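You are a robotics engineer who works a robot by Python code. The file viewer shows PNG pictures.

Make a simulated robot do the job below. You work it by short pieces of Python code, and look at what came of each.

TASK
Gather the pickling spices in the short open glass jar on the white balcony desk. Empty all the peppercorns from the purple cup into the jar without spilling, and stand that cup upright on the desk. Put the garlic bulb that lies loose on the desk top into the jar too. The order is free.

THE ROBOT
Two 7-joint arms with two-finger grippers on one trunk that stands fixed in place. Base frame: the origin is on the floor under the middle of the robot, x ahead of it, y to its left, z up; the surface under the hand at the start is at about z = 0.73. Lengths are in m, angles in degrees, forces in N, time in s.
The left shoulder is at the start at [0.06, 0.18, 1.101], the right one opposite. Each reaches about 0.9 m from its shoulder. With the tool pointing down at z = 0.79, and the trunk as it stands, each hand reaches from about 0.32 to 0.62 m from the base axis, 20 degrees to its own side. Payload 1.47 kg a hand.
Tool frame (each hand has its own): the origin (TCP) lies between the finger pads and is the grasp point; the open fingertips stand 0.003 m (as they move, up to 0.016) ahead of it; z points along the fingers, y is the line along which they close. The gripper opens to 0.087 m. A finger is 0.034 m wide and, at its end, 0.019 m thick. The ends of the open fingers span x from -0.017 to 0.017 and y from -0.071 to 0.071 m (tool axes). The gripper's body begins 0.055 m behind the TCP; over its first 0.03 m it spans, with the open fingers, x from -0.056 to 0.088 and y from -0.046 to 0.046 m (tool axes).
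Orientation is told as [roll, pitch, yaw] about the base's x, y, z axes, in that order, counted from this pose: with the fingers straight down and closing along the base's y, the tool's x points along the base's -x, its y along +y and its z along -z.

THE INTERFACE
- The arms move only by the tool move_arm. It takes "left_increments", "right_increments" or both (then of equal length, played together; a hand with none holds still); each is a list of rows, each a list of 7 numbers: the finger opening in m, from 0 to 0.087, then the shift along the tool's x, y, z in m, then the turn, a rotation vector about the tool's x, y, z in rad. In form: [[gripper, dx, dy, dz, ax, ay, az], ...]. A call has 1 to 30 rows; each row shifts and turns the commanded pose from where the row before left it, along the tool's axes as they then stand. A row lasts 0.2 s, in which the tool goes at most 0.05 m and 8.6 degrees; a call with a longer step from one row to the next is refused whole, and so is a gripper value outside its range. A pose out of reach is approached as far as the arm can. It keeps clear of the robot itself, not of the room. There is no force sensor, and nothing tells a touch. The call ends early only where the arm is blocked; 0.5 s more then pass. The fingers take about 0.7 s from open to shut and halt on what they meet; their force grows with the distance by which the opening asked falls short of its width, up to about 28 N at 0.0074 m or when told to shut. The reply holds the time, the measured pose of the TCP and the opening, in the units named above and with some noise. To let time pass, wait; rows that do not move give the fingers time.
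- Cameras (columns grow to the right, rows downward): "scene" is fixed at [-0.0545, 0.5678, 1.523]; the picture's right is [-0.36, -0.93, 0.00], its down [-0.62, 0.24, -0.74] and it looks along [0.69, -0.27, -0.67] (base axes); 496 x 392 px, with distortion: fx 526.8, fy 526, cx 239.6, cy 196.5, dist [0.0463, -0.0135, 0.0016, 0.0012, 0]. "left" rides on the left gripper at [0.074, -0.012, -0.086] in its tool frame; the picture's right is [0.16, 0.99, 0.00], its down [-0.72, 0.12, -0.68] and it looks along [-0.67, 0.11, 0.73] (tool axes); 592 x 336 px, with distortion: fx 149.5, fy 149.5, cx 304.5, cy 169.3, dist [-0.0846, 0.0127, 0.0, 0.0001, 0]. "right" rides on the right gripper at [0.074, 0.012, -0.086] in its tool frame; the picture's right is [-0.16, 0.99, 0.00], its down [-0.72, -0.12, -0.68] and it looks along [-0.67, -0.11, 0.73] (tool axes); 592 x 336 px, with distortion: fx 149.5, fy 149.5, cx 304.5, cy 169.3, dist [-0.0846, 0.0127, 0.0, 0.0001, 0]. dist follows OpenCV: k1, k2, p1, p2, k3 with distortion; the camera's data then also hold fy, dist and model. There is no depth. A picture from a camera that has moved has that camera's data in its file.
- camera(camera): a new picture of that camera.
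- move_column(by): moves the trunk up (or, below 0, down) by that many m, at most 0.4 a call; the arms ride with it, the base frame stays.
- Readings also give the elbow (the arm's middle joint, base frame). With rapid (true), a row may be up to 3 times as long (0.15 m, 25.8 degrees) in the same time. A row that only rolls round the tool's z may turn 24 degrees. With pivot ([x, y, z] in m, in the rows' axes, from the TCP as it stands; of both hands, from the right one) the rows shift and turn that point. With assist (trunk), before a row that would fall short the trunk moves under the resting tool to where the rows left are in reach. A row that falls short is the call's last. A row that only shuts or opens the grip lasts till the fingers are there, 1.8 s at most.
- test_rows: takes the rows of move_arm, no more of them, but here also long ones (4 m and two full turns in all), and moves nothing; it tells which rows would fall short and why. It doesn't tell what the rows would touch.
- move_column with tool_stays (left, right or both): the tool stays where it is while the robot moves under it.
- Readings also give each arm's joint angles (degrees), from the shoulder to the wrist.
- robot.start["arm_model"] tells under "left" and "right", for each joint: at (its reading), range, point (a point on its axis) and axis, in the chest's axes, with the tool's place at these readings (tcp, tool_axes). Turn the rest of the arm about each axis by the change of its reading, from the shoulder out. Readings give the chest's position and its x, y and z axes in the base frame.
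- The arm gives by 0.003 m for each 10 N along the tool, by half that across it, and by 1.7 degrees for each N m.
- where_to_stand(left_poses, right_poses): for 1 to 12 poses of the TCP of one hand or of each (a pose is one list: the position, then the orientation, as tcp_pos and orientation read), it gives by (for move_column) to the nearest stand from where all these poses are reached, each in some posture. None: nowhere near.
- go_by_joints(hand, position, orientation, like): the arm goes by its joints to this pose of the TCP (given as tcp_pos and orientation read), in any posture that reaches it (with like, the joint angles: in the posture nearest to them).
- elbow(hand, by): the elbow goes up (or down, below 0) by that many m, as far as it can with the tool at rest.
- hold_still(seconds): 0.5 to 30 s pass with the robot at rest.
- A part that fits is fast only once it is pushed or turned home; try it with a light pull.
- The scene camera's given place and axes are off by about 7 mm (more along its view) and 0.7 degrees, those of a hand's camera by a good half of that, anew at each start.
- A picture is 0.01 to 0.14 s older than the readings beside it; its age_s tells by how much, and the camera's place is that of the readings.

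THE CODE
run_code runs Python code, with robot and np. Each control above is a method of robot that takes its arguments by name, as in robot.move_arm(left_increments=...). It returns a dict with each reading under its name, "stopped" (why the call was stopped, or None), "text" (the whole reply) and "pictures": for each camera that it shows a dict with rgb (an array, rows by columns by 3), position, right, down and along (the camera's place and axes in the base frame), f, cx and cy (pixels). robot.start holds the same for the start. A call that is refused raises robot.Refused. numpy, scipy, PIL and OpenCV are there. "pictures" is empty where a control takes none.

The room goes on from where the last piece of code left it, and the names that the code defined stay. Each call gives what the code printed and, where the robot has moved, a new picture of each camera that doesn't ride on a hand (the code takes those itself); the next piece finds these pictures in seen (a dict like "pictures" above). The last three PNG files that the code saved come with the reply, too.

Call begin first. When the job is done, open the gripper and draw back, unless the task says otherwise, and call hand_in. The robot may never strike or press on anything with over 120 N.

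Request:
begin()

```text
The code runs in /workdir/runs/start0.
time: 0.0
left_tcp_pos: [0.3766, 0.4754, 1.1826]
left_orientation: [-0.1, 0.0, 0.0]
left_opening: 0.0867
left_joint angles: [25.8, -1.4, -4.4, 98.7, -18.2, 73.2, -26.3]
left_elbow: [0.0823, 0.3204, 1.439]
right_tcp_pos: [0.5478, 0.0438, 1.1487]
right_orientation: [-0.1, 0.1, 0.0]
right_opening: 0.0868
right_joint angles: [-33.2, 37.6, -3.6, 79.0, -15.6, 74.4, 35.8]
right_elbow: [0.2728, -0.1446, 1.3969]
trunk travel left (down, up): [-0.1, 0.13]
chest position: [0.031, -0.0007, 1.0996]
chest axes: [[1.0, -0.0002, 0.0], [0.0002, 1.0, 0.0], [0.0, 0.0, 1.0]]
at 0 s; pictures: scene
```

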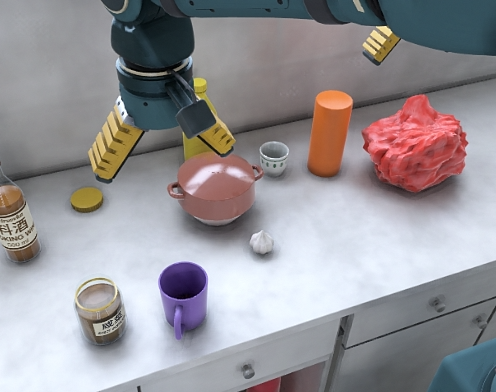

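```python
from PIL import Image
import json
print(robot.start.keys())
print(robot.start['text'])
print(robot.start['arm_model'])
def save(p,name,s=2):
    im=Image.fromarray(np.asarray(p['rgb']).astype(np.uint8))
    im=im.resize((int(im.width*s),int(im.height*s)),Image.LANCZOS); im.save(name)
P0={}
for c in ['scene','left','right']:
    r=robot.camera(camera=c)
    p=r['pictures'][c]; P0[c]=p
    print({k:v for k,v in p.items() if k!='rgb'})
    save(p,c+'.png',2.5)
```

```text
dict_keys(['stopped', 'text', 'time', 'left_tcp_pos', 'left_orientation', 'left_opening', 'left_joint angles', 'left_elbow', 'right_tcp_pos', 'right_orientation', 'right_opening', 'right_joint angles', 'right_elbow', 'trunk travel left (down, up)', 'chest position', 'chest axes', 'pictures', 'arm_model'])
time: 0.0
left_tcp_pos: [0.3766, 0.4754, 1.1826]
left_orientation: [-0.1, 0.0, 0.0]
left_opening: 0.0867
left_joint angles: [25.8, -1.4, -4.4, 98.7, -18.2, 73.2, -26.3]
left_elbow: [0.0823, 0.3204, 1.439]
right_tcp_pos: [0.5478, 0.0438, 1.1487]
right_orientation: [-0.1, 0.1, 0.0]
right_opening: 0.0868
right_joint angles: [-33.2, 37.6, -3.6, 79.0, -15.6, 74.4, 35.8]
right_elbow: [0.2728, -0.1446, 1.3969]
trunk travel left (down, up): [-0.1, 0.13]
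chest position: [0.031, -0.0007, 1.0996]
chest axes: [[1.0, -0.0002, 0.0], [0.0002, 1.0, 0.0], [0.0, 0.0, 1.0]]
{'left': {'at': [25.8, -1.45, -4.35, 98.69, -18.16, 73.18, -26.34], 'range': [[-129.0, 129.0], [-84.0, 118.0], [-147.0, 147.0], [2.0, 147.0], [-164.0, 164.0], [-115.0, 115.0], [-172.0, 172.0]], 'point': [[0.03, 0.1229, -0.1556], [0.03, 0.1797, 0.0], [0.0275, 0.216, 0.103], [0.0542, 0.3187, 0.3376], [0.1505, 0.3794, 0.3406], [0.3465, 0.4765, 0.2745], [0.3465, 0.4765, 0.2045]], 'axis': [[0.0, 0.3429, 0.9394], [-0.4353, 0.8457, -0.3087], [0.0227, -0.3325, -0.9429], [-0.5023, 0.8116, -0.2983], [-0.8579, -0.4246, 0.2894], [-0.4436, 0.8962, 0.0], [0.0001, 0.0, 1.0]], 'slides': [False, False, False, False, False, False, False], 'tcp': [0.3465, 0.4765, 0.0821], 'tool_axes': [[-1.0, 0.0001, 0.0001], [0.0001, 1.0, 0.0], [-0.0001, 0.0, -1.0]]}, 'right': {'at': [-33.17, 37.6, -3.63, 78.98, -15.64, 74.37, 35.78], 'range': [[-129.0, 129.0], [-84.0, 118.0], [-147.0, 147.0], [2.0, 147.0], [-164.0, 164.0], [-115.0, 115.0], [-172.0, 172.0]], 'point': [[0.03, -0.1229, -0.1556], [0.03, -0.1797, 0.0], [0.0858, -0.1751, 0.0938], [0.242, -0.1432, 0.296], [0.3399, -0.0852, 0.3018], [0.5184, 0.0434, 0.2403], [0.5184, 0.0434, 0.1703]], 'axis': [[0.0, 0.3429, -0.9394], [-0.5471, 0.7863, 0.287], [0.5107, 0.0419, 0.8587], [-0.5041, 0.8237, 0.2596], [0.7813, 0.563, -0.2695], [-0.5846, 0.8113, 0.0001], [-0.0001, 0.0, -1.0]], 'slides': [False, False, False, False, False, False, False], 'tcp': [0.5184, 0.0434, 0.0479], 'tool_axes': [[-1.0, 0.0001, 0.0001], [0.0001, 1.0, 0.0], [-0.0001, 0.0, -1.0]]}}
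{'position': array([-0.0545,  0.5678,  1.523 ]), 'right': array([-0.3627, -0.9319,  0.    ]), 'down': array([-0.6228,  0.2424, -0.7439]), 'along': array([ 0.6933, -0.2698, -0.6683]), 'f': 526.8, 'cx': 239.6, 'cy': 196.5, 'fy': 526.0, 'dist': array([ 0.0463, -0.0135,  0.0016,  0.0012,  0.    ]), 'model': 'radial', 'age_s': 0.063}
{'position': array([0.3037, 0.4653, 1.2692]), 'right': array([-0.1578,  0.9875,  0.0014]), 'down': array([0.723 , 0.1145, 0.6813]), 'along': array([ 0.6726,  0.1085, -0.732 ]), 'f': 149.5, 'cx': 304.5, 'cy': 169.3, 'fy': 149.5, 'dist': array([-0.0846,  0.0127,  0.    ,  0.0001,  0.    ]), 'model': 'radial', 'age_s': 0.016}
{'position': array([0.4738, 0.0562, 1.2353]), 'right': array([ 1.586e-01,  9.873e-01, -3.000e-04]), 'down': array([ 0.723, -0.116,  0.681]), 'along': array([ 0.6724, -0.1083, -0.7323]), 'f': 149.5, 'cx': 304.5, 'cy': 169.3, 'fy': 149.5, 'dist': array([-0.0846,  0.0127,  0.    ,  0.0001,  0.    ]), 'model': 'radial', 'age_s': 0.02}
at 0 s; pictures: scene.png, left.png, right.png
```

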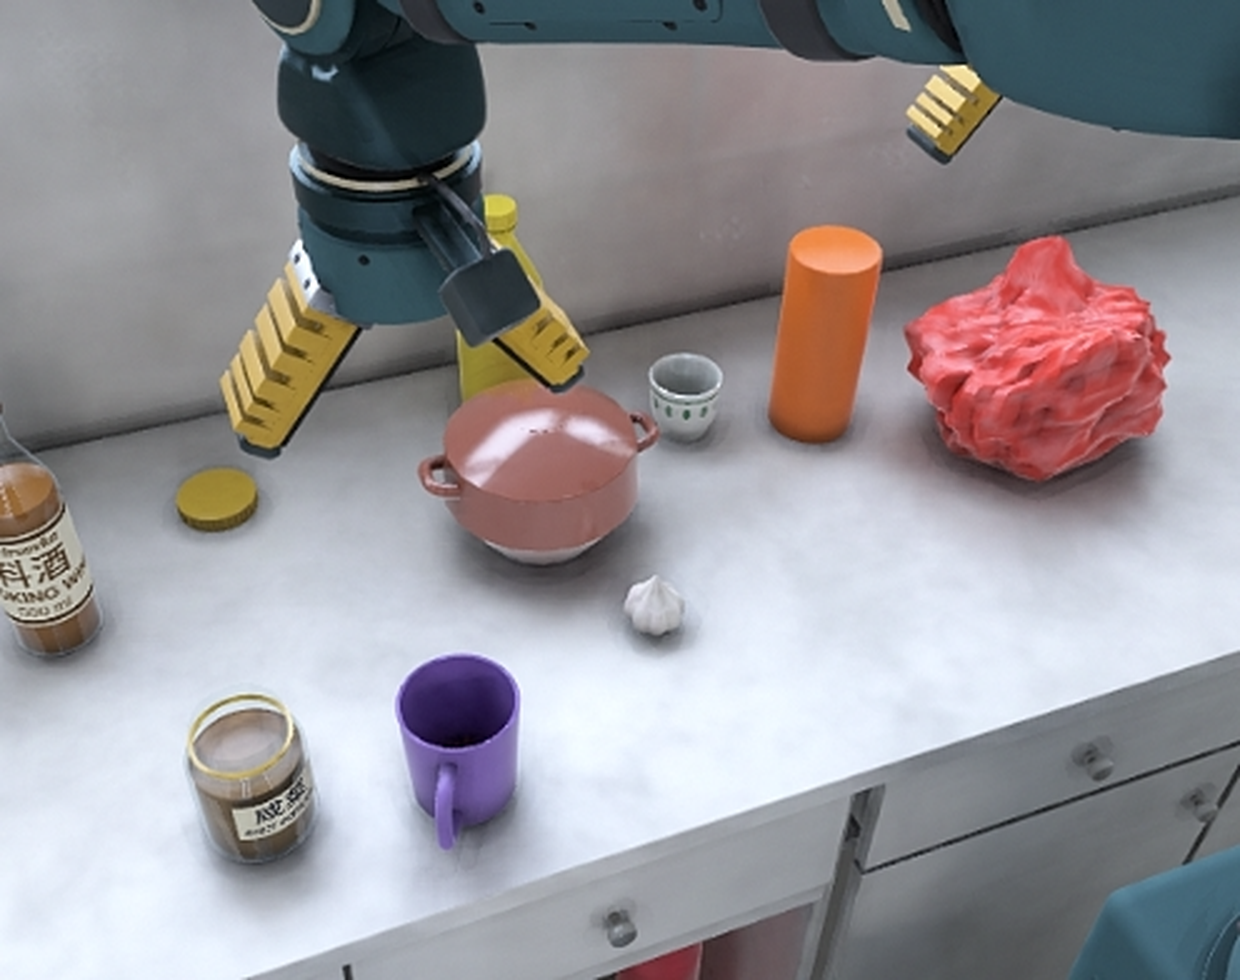

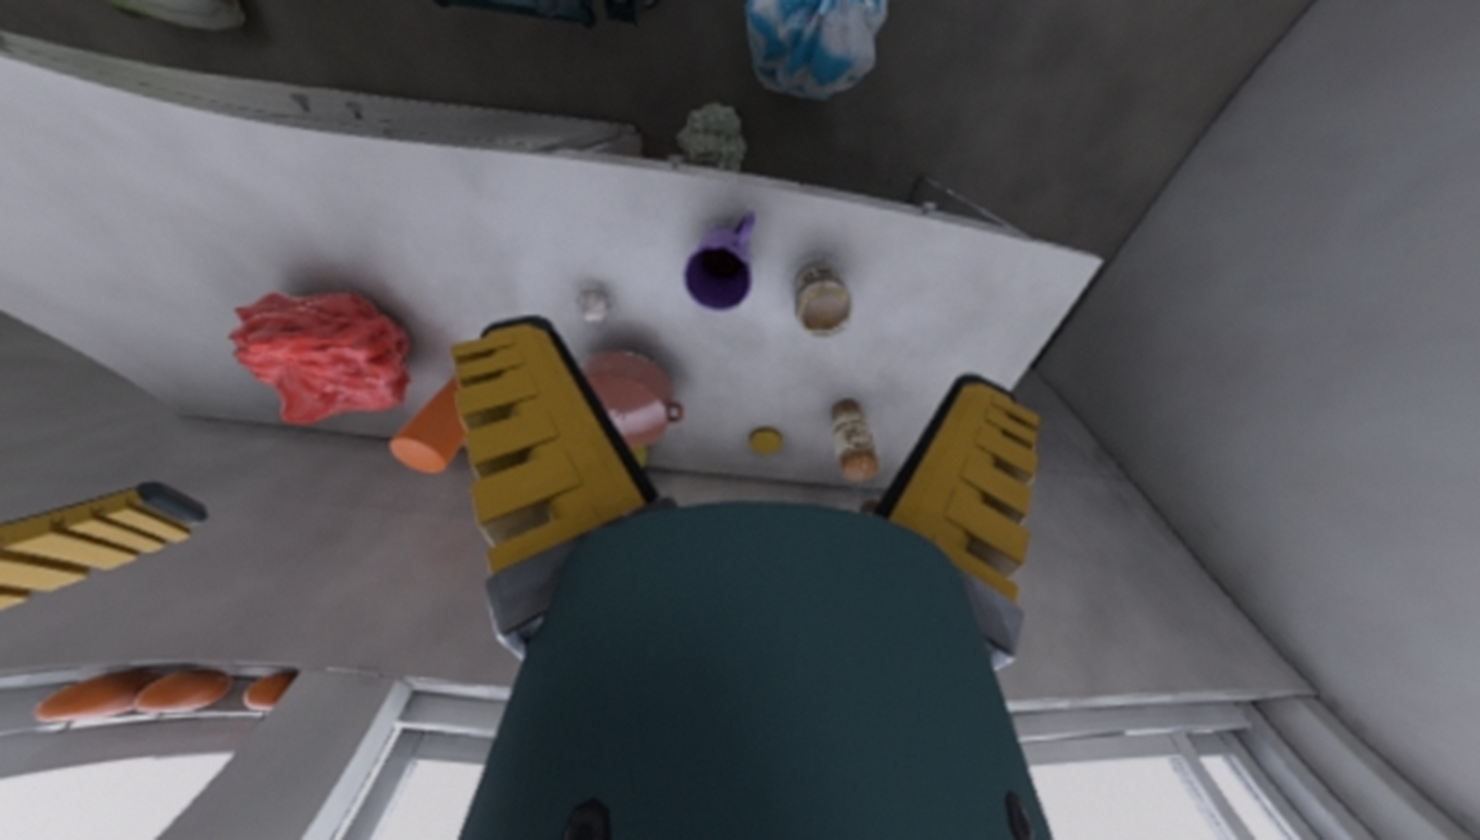

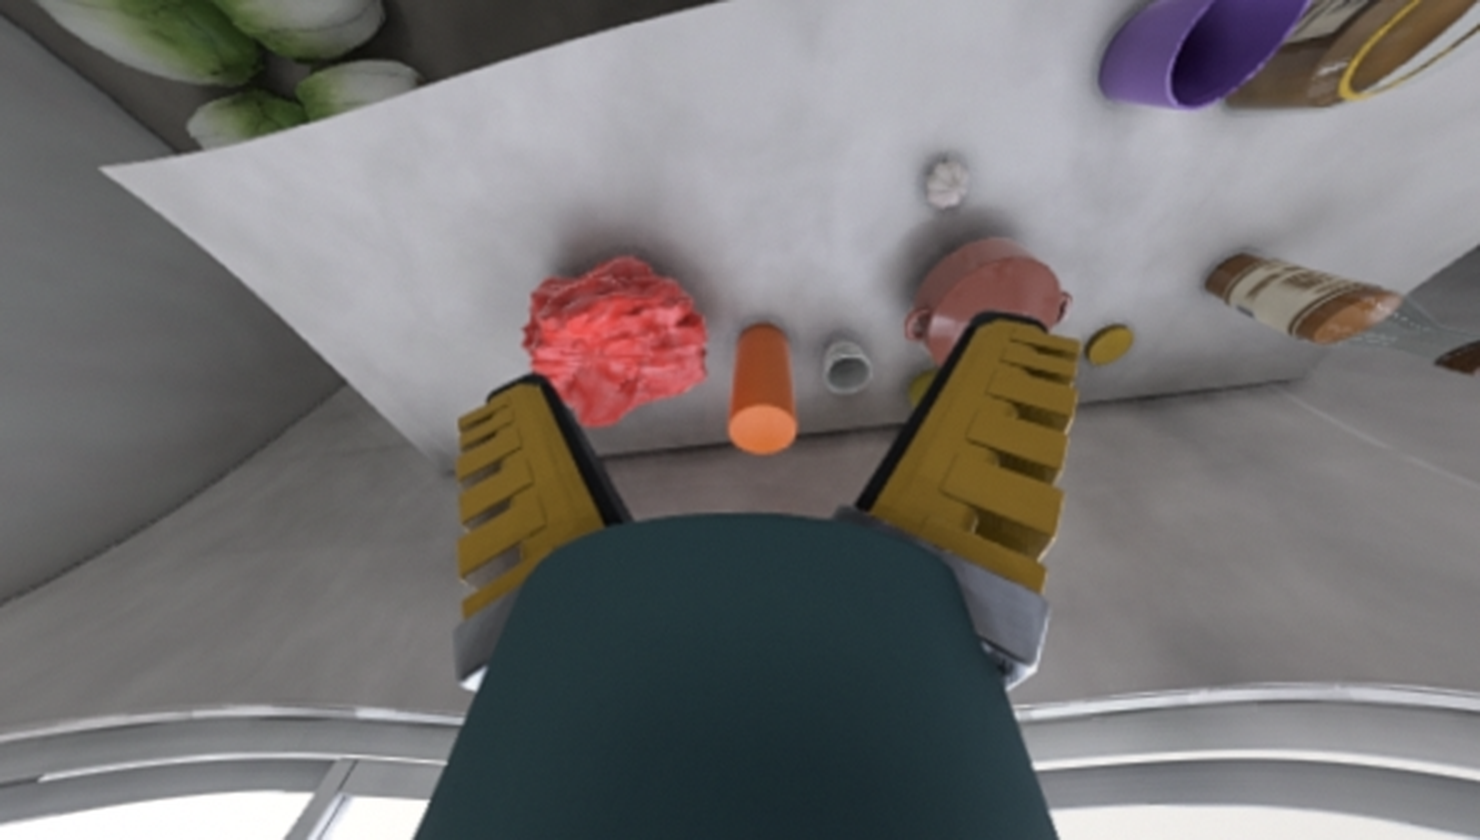

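```python
import cv2
from scipy.spatial.transform import Rotation as Rot
def KD(p):
    return np.array([[p['f'],0,p['cx']],[0,p.get('fy',p['f']),p['cy']],[0,0,1.]]), np.array(p.get('dist',np.zeros(5)),float)
def camR(p): return np.array([p['right'],p['down'],p['along']],float)
def ray(p,u,v):
    K,D=KD(p)
    n=cv2.undistortPointsIter(np.array([[[u,v]]],float),K,D,None,None,(cv2.TERM_CRITERIA_COUNT|cv2.TERM_CRITERIA_EPS,100,1e-9))[0,0]
    d=camR(p).T@np.array([n[0],n[1],1.]); return np.array(p['position'],float),d/np.linalg.norm(d)
def onz(p,u,v,z):
    o,d=ray(p,u,v); return o+d*(z-o[2])/d[2]
def proj(p,X):
    K,D=KD(p); X=np.atleast_2d(np.array(X,float))
    Xc=(X-p['position'])@camR(p).T
    uv,_=cv2.projectPoints(Xc,np.zeros(3),np.zeros(3),K,D); return uv[:,0]
def tri(obs):
    A=np.zeros((3,3));b=np.zeros(3);rs=[]
    for p,u,v in obs:
        o,d=ray(p,u,v);M=np.eye(3)-np.outer(d,d);A+=M;b+=M@o;rs.append((o,M))
    X=np.linalg.solve(A,b); return X,[round(float(np.linalg.norm(M@(X-o))),4) for o,M in rs]
def crop(p,box,name,s=6,grid=10):
    from PIL import ImageDraw
    im=Image.fromarray(np.asarray(p['rgb']).astype(np.uint8)).crop(box)
    im=im.resize((im.width*s,im.height*s),Image.BICUBIC)
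    d=ImageDraw.Draw(im)
    if grid:
        for x in range((box[0]//grid+1)*grid,box[2],grid):
            X=(x-box[0]+.5)*s; d.line([(X,0),(X,8)],fill=(255,0,0)); d.text((X+2,8),str(x),fill=(255,0,0))
        for y in range((box[1]//grid+1)*grid,box[3],grid):
            Y=(y-box[1]+.5)*s; d.line([(0,Y),(8,Y)],fill=(255,0,0)); d.text((10,Y-4),str(y),fill=(255,0,0))
    im.save(name)
S,L,R=P0['scene'],P0['left'],P0['right']
k=2.5
f=lambda u,v:(u/k-.3,v/k-.3)
print('garlic',tri([(S,*f(654,607)),(L,*f(593,303)),(R,*f(946,183))]))
print('cup rim',tri([(S,*f(459,701)),(L,*f(718,279))]))
print('jar rim',tri([(S,*f(241,737)),(L,*f(825,308))]))
print('lid',tri([(S,*f(217,495)),(L,*f(765,441)),(R,*f(1110,345))]))
print('orange',tri([(S,*f(836,249)),(L,*f(418,453)),(R,*f(762,428))]))
crop(S,(60,250,220,360),'a.png',8)
```

```text
garlic (array([0.58391291, 0.25916352, 0.75355389]), [0.0161, 0.0084, 0.0083])
cup rim (array([0.46793123, 0.45106397, 0.87123847]), [0.0078, 0.0078])
jar rim (array([0.49309809, 0.58081421, 0.85892023]), [0.0122, 0.0122])
lid (array([0.84464707, 0.5623093 , 0.74719338]), [0.0167, 0.0127, 0.004])
orange (array([0.78217773, 0.01171909, 0.9128289 ]), [0.0138, 0.0077, 0.0063])
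at 0 s; pictures: a.png
```

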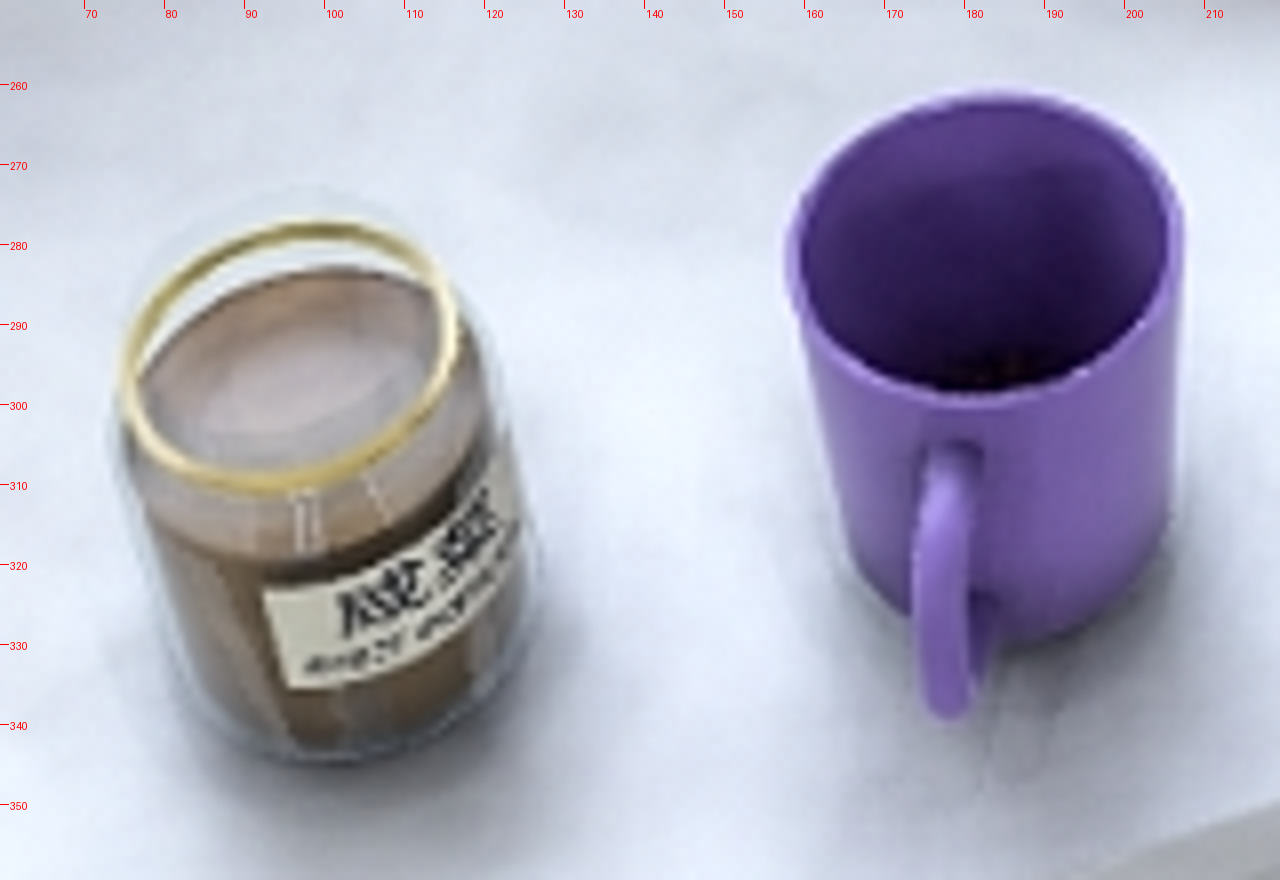

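```python
R0=np.diag([-1.,1,-1])
def o2R(o): return Rot.from_euler('xyz',o,degrees=True).as_matrix()@R0
def R2o(R): return Rot.from_matrix(R@R0.T).as_euler('xyz',degrees=True)
ST={'r':robot.start}
GR={'left':0.087,'right':0.087}
def upd(r):
    if 'left_tcp_pos' in r: ST['r']=r
    return r
def pose(h):
    r=ST['r']; return np.array(r[h+'_tcp_pos'],float),o2R(r[h+'_orientation'])
def rows_between(p0,Ra,p1,Rb,g,step=0.03,ang=6.,nmin=1):
    rv=Rot.from_matrix(Ra.T@Rb).as_rotvec()
    n=max(nmin,int(np.ceil(np.linalg.norm(p1-p0)/step)),int(np.ceil(np.degrees(np.linalg.norm(rv))/ang)))
    rows=[];Rc=Ra
    for i in range(n):
        d=Rc.T@((p1-p0)/n); rows.append([g,*map(float,d),*map(float,rv/n)]); Rc=Rc@Rot.from_rotvec(rv/n).as_matrix()
    return rows
def show(h='left'):
    r=ST['r']; print(h,r[h+'_tcp_pos'],r[h+'_orientation'],'open',r[h+'_opening'],'q',r[h+'_joint angles'],'elb',r[h+'_elbow'],'t',r['time'],'stopped',r['stopped'],'chest',r['chest position'])
def play(h,rows,**kw):
    for i in range(0,len(rows),30):
        r=upd(robot.move_arm(**{h+'_increments':rows[i:i+30]},**kw))
        if r['stopped']: print('STOPPED',r['text']); return r
    return r
def goto(h,p,o=None,g=None,step=0.03,ang=6.,quiet=False,nmin=1):
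    p0,Ra=pose(h)
    Rb=Ra if o is None else (np.array(o) if np.ndim(o)==2 else o2R(o))
    if g is not None: GR[h]=g
    r=play(h,rows_between(p0,Ra,np.array(p,float),Rb,GR[h],step,ang,nmin))
    if not quiet: show(h)
    return r
VIEWS=[]
def snap(c,name=None,s=2.5):
    r=upd(robot.camera(camera=c)); p=r['pictures'][c]
    p['cam']=c
    if c!='scene': p['tcp']=pose(c)
    VIEWS.append(p)
    if name: save(p,name,s)
    return p
r=goto('left',[0.47,0.50,1.0],[0,0,0])
print(r['text']); print(r['pictures'].keys())
v1=snap('left','l1.png')
```

```text
left [0.4707, 0.5011, 1.0005] [-0.2, 0.1, 0.0] open 0.0867 q [28.4, 23.2, -6.6, 94.7, -17.7, 52.2, -24.5] elb [0.2133, 0.3709, 1.3705] t 1.9 stopped None chest [0.0309, -0.0008, 1.0996]
time: 1.9
left_tcp_pos: [0.4707, 0.5011, 1.0005]
left_orientation: [-0.2, 0.1, 0.0]
left_opening: 0.0867
left_joint angles: [28.4, 23.2, -6.6, 94.7, -17.7, 52.2, -24.5]
left_elbow: [0.2133, 0.3709, 1.3705]
right_tcp_pos: [0.5478, 0.0438, 1.1487]
right_orientation: [-0.1, 0.1, 0.0]
right_opening: 0.0868
right_joint angles: [-33.2, 37.6, -3.6, 79.0, -15.6, 74.4, 35.8]
right_elbow: [0.2728, -0.1446, 1.3969]
left joints allow a turn about the tool's z of: [160.0, -250.0]
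trunk travel left (down, up): [-0.1, 0.13]
chest position: [0.0309, -0.0008, 1.0996]
chest axes: [[1.0, 0.0, 0.0001], [0.0, 1.0, 0.0001], [-0.0001, -0.0001, 1.0]]
dict_keys([])
at 2 s; pictures: scene, l1.png
```

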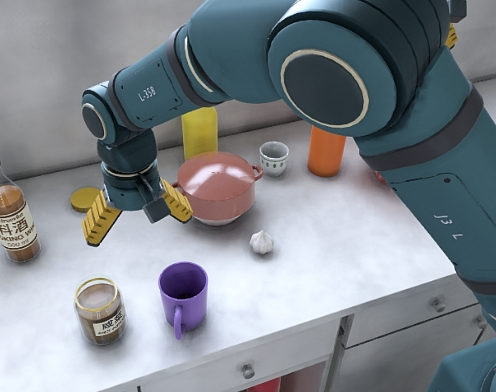

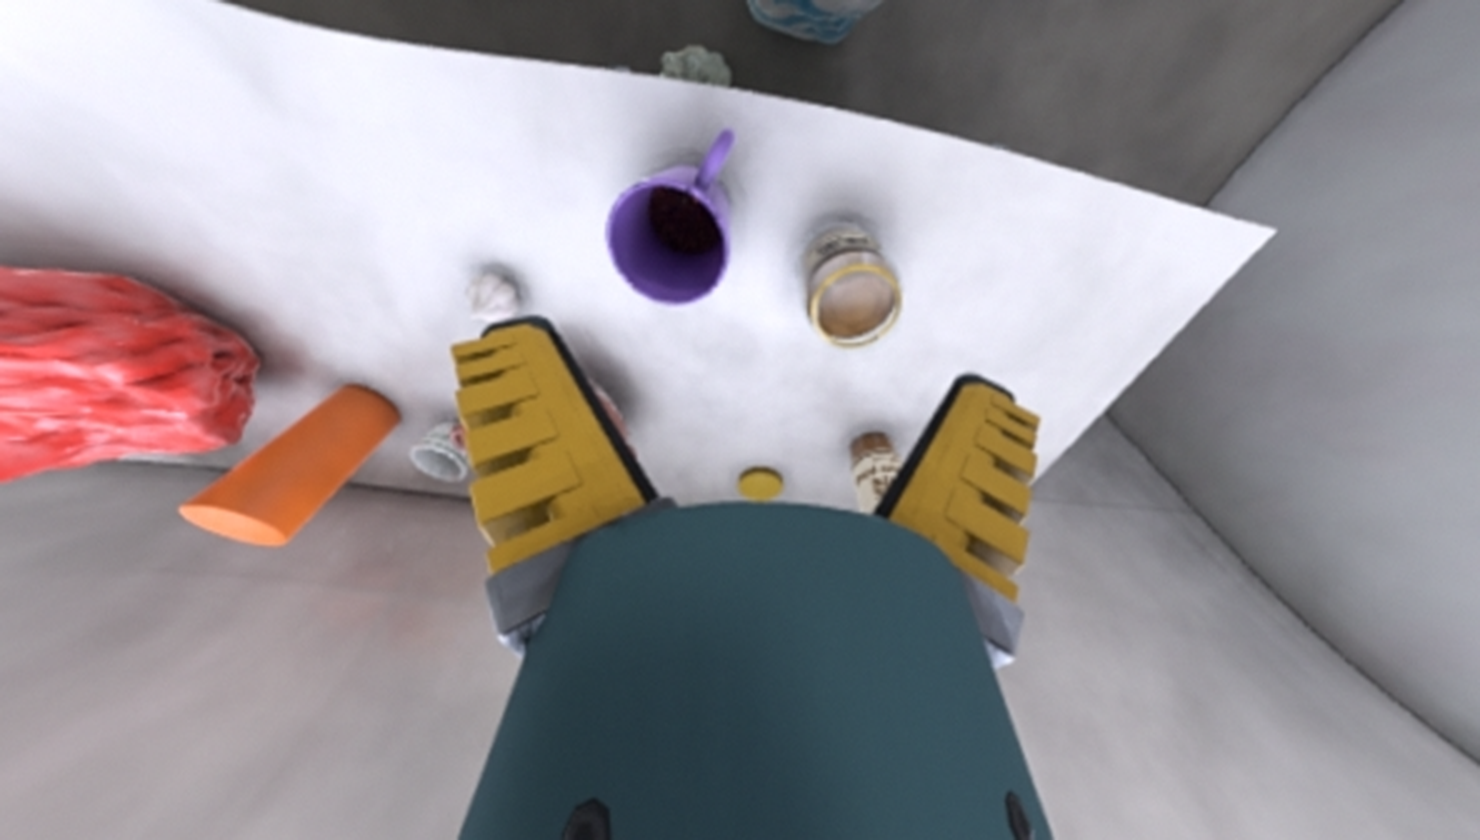

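```python
print('bottle base',onz(S,*f(55,630),0.735), onz(L,*f(848,415),0.735))
print('pot', onz(S,*f(543,530),0.735), 'yellow', tri([(S,*f(500,202)),(S,*f(500,202.1))]) if 0 else '')
print('desk edge',onz(S,*f(250,972),0.735),onz(S,*f(1235,652),0.735),onz(v1,*f(1275,231),0.735),onz(v1,*f(740,90),0.735))
goto('left',[0.53,0.46,0.95],[0,0,0]); v2=snap('left','l2.png')
goto('left',[0.53,0.56,0.94],[0,0,0]); v3=snap('left','l3.png')
goto('left',[0.40,0.52,0.93],[0,0,0]); v4=snap('left','l4.png')
```

```text
bottle base [0.76733909 0.71394614 0.735     ] [0.7454218  0.70376404 0.735     ]
pot [0.73480761 0.3134585  0.735     ] yellow 
desk edge [0.4195622  0.62096828 0.735     ] [ 0.4093433  -0.14448894  0.735     ] [0.39187555 0.9830233  0.735     ] [0.39295311 0.47315593 0.735     ]
left [0.5301, 0.4598, 0.9495] [0.4, 0.1, 0.0] open 0.0867 q [23.1, 33.0, -6.6, 90.0, -19.2, 48.8, -16.8] elb [0.268, 0.3672, 1.336] t 3.0 stopped None chest [0.0311, -0.0007, 1.0996]
left [0.5287, 0.5606, 0.938] [0.0, -0.3, 0.0] open 0.0867 q [33.6, 39.4, -5.0, 73.9, -15.2, 55.2, -29.8] elb [0.2766, 0.4053, 1.2907] t 4.2 stopped None chest [0.031, -0.0008, 1.0996]
left [0.3993, 0.5199, 0.9343] [-0.1, 0.0, 0.0] open 0.0867 q [35.9, 22.9, -8.1, 106.1, -18.3, 38.9, -29.9] elb [0.2011, 0.393, 1.362] t 5.6 stopped None chest [0.0311, -0.0007, 1.0996]
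at 6 s; pictures: scene, l2.png, l3.png, l4.png
```

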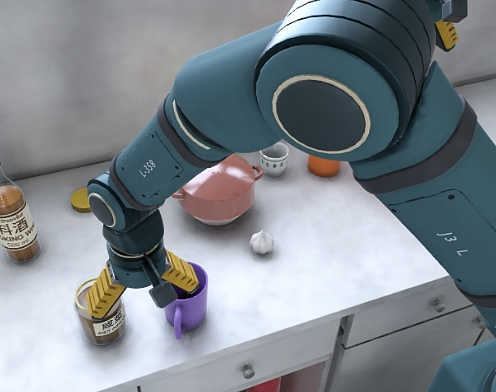

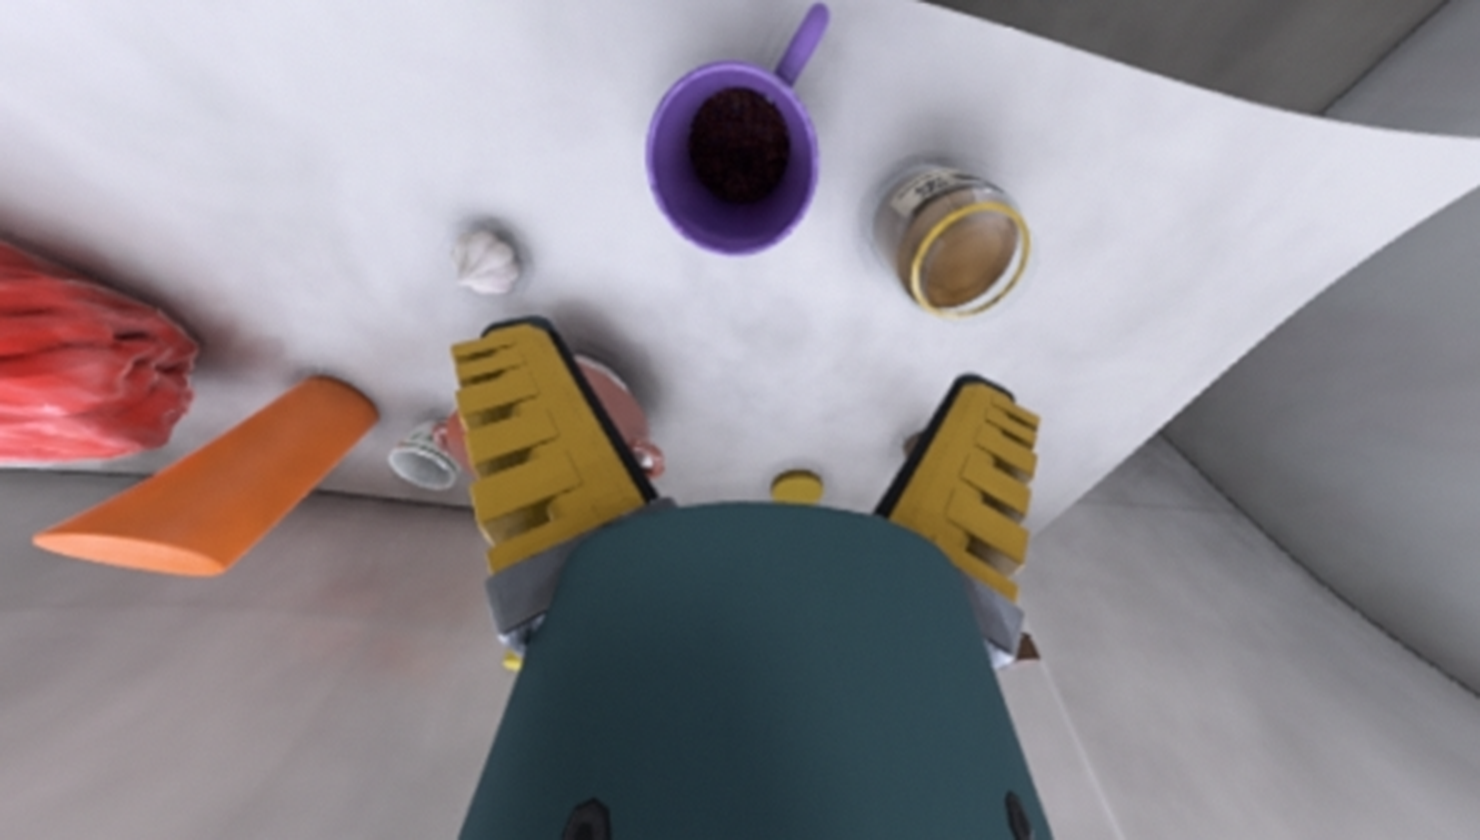

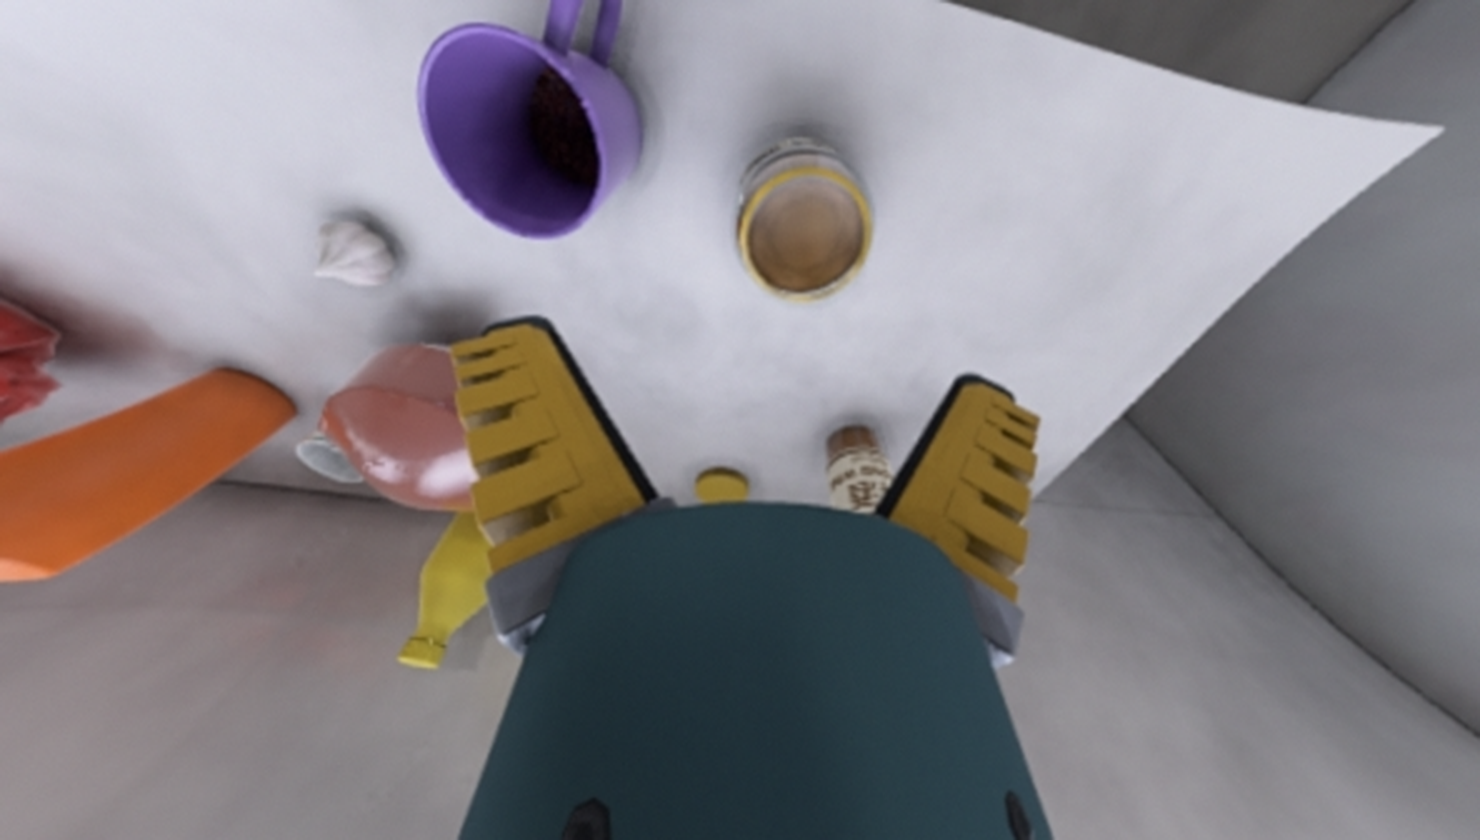

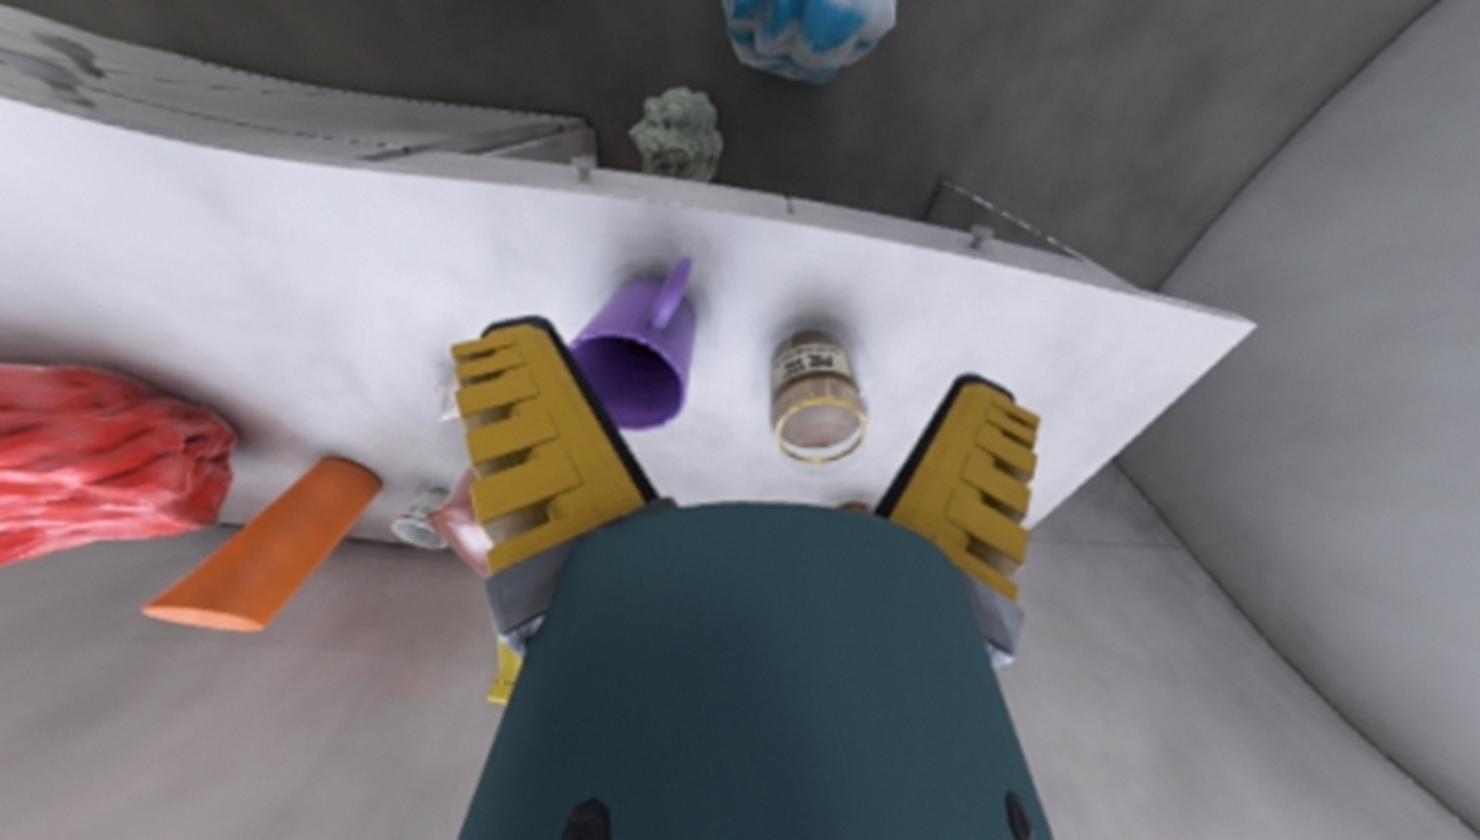

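```python
goto('left',[0.50,0.52,0.95],[0,0,-70]); v5=snap('left','l5.png')
goto('left',[0.50,0.52,0.95],[0,0,0],quiet=True)
goto('left',[0.52,0.52,0.95],[0,0,70]); v6=snap('left','l6.png')
goto('left',[0.50,0.52,0.94],[0,20,0]); v7=snap('left','l7.png')
```

```text
left [0.5013, 0.5198, 0.9487] [-0.2, -0.1, -70.0] open 0.0867 q [40.5, 32.7, 8.4, 87.0, -26.9, 52.4, -88.8] elb [0.2396, 0.4129, 1.318] t 8.5 stopped None chest [0.031, -0.0007, 1.0996]
left [0.5198, 0.5218, 0.9505] [0.1, 0.1, 70.0] open 0.0867 q [19.9, 36.2, -21.1, 82.8, -4.9, 51.1, 36.8] elb [0.2844, 0.3615, 1.3252] t 14.2 stopped None chest [0.031, -0.0008, 1.0994]
left [0.5005, 0.5196, 0.9399] [0.1, 19.8, 0.1] open 0.0867 q [25.8, 43.0, -10.2, 72.3, -21.3, 72.8, -22.4] elb [0.3062, 0.3823, 1.2849] t 17.2 stopped None chest [0.031, -0.0006, 1.0994]
at 17 s; pictures: scene, l5.png, l6.png, l7.png
```

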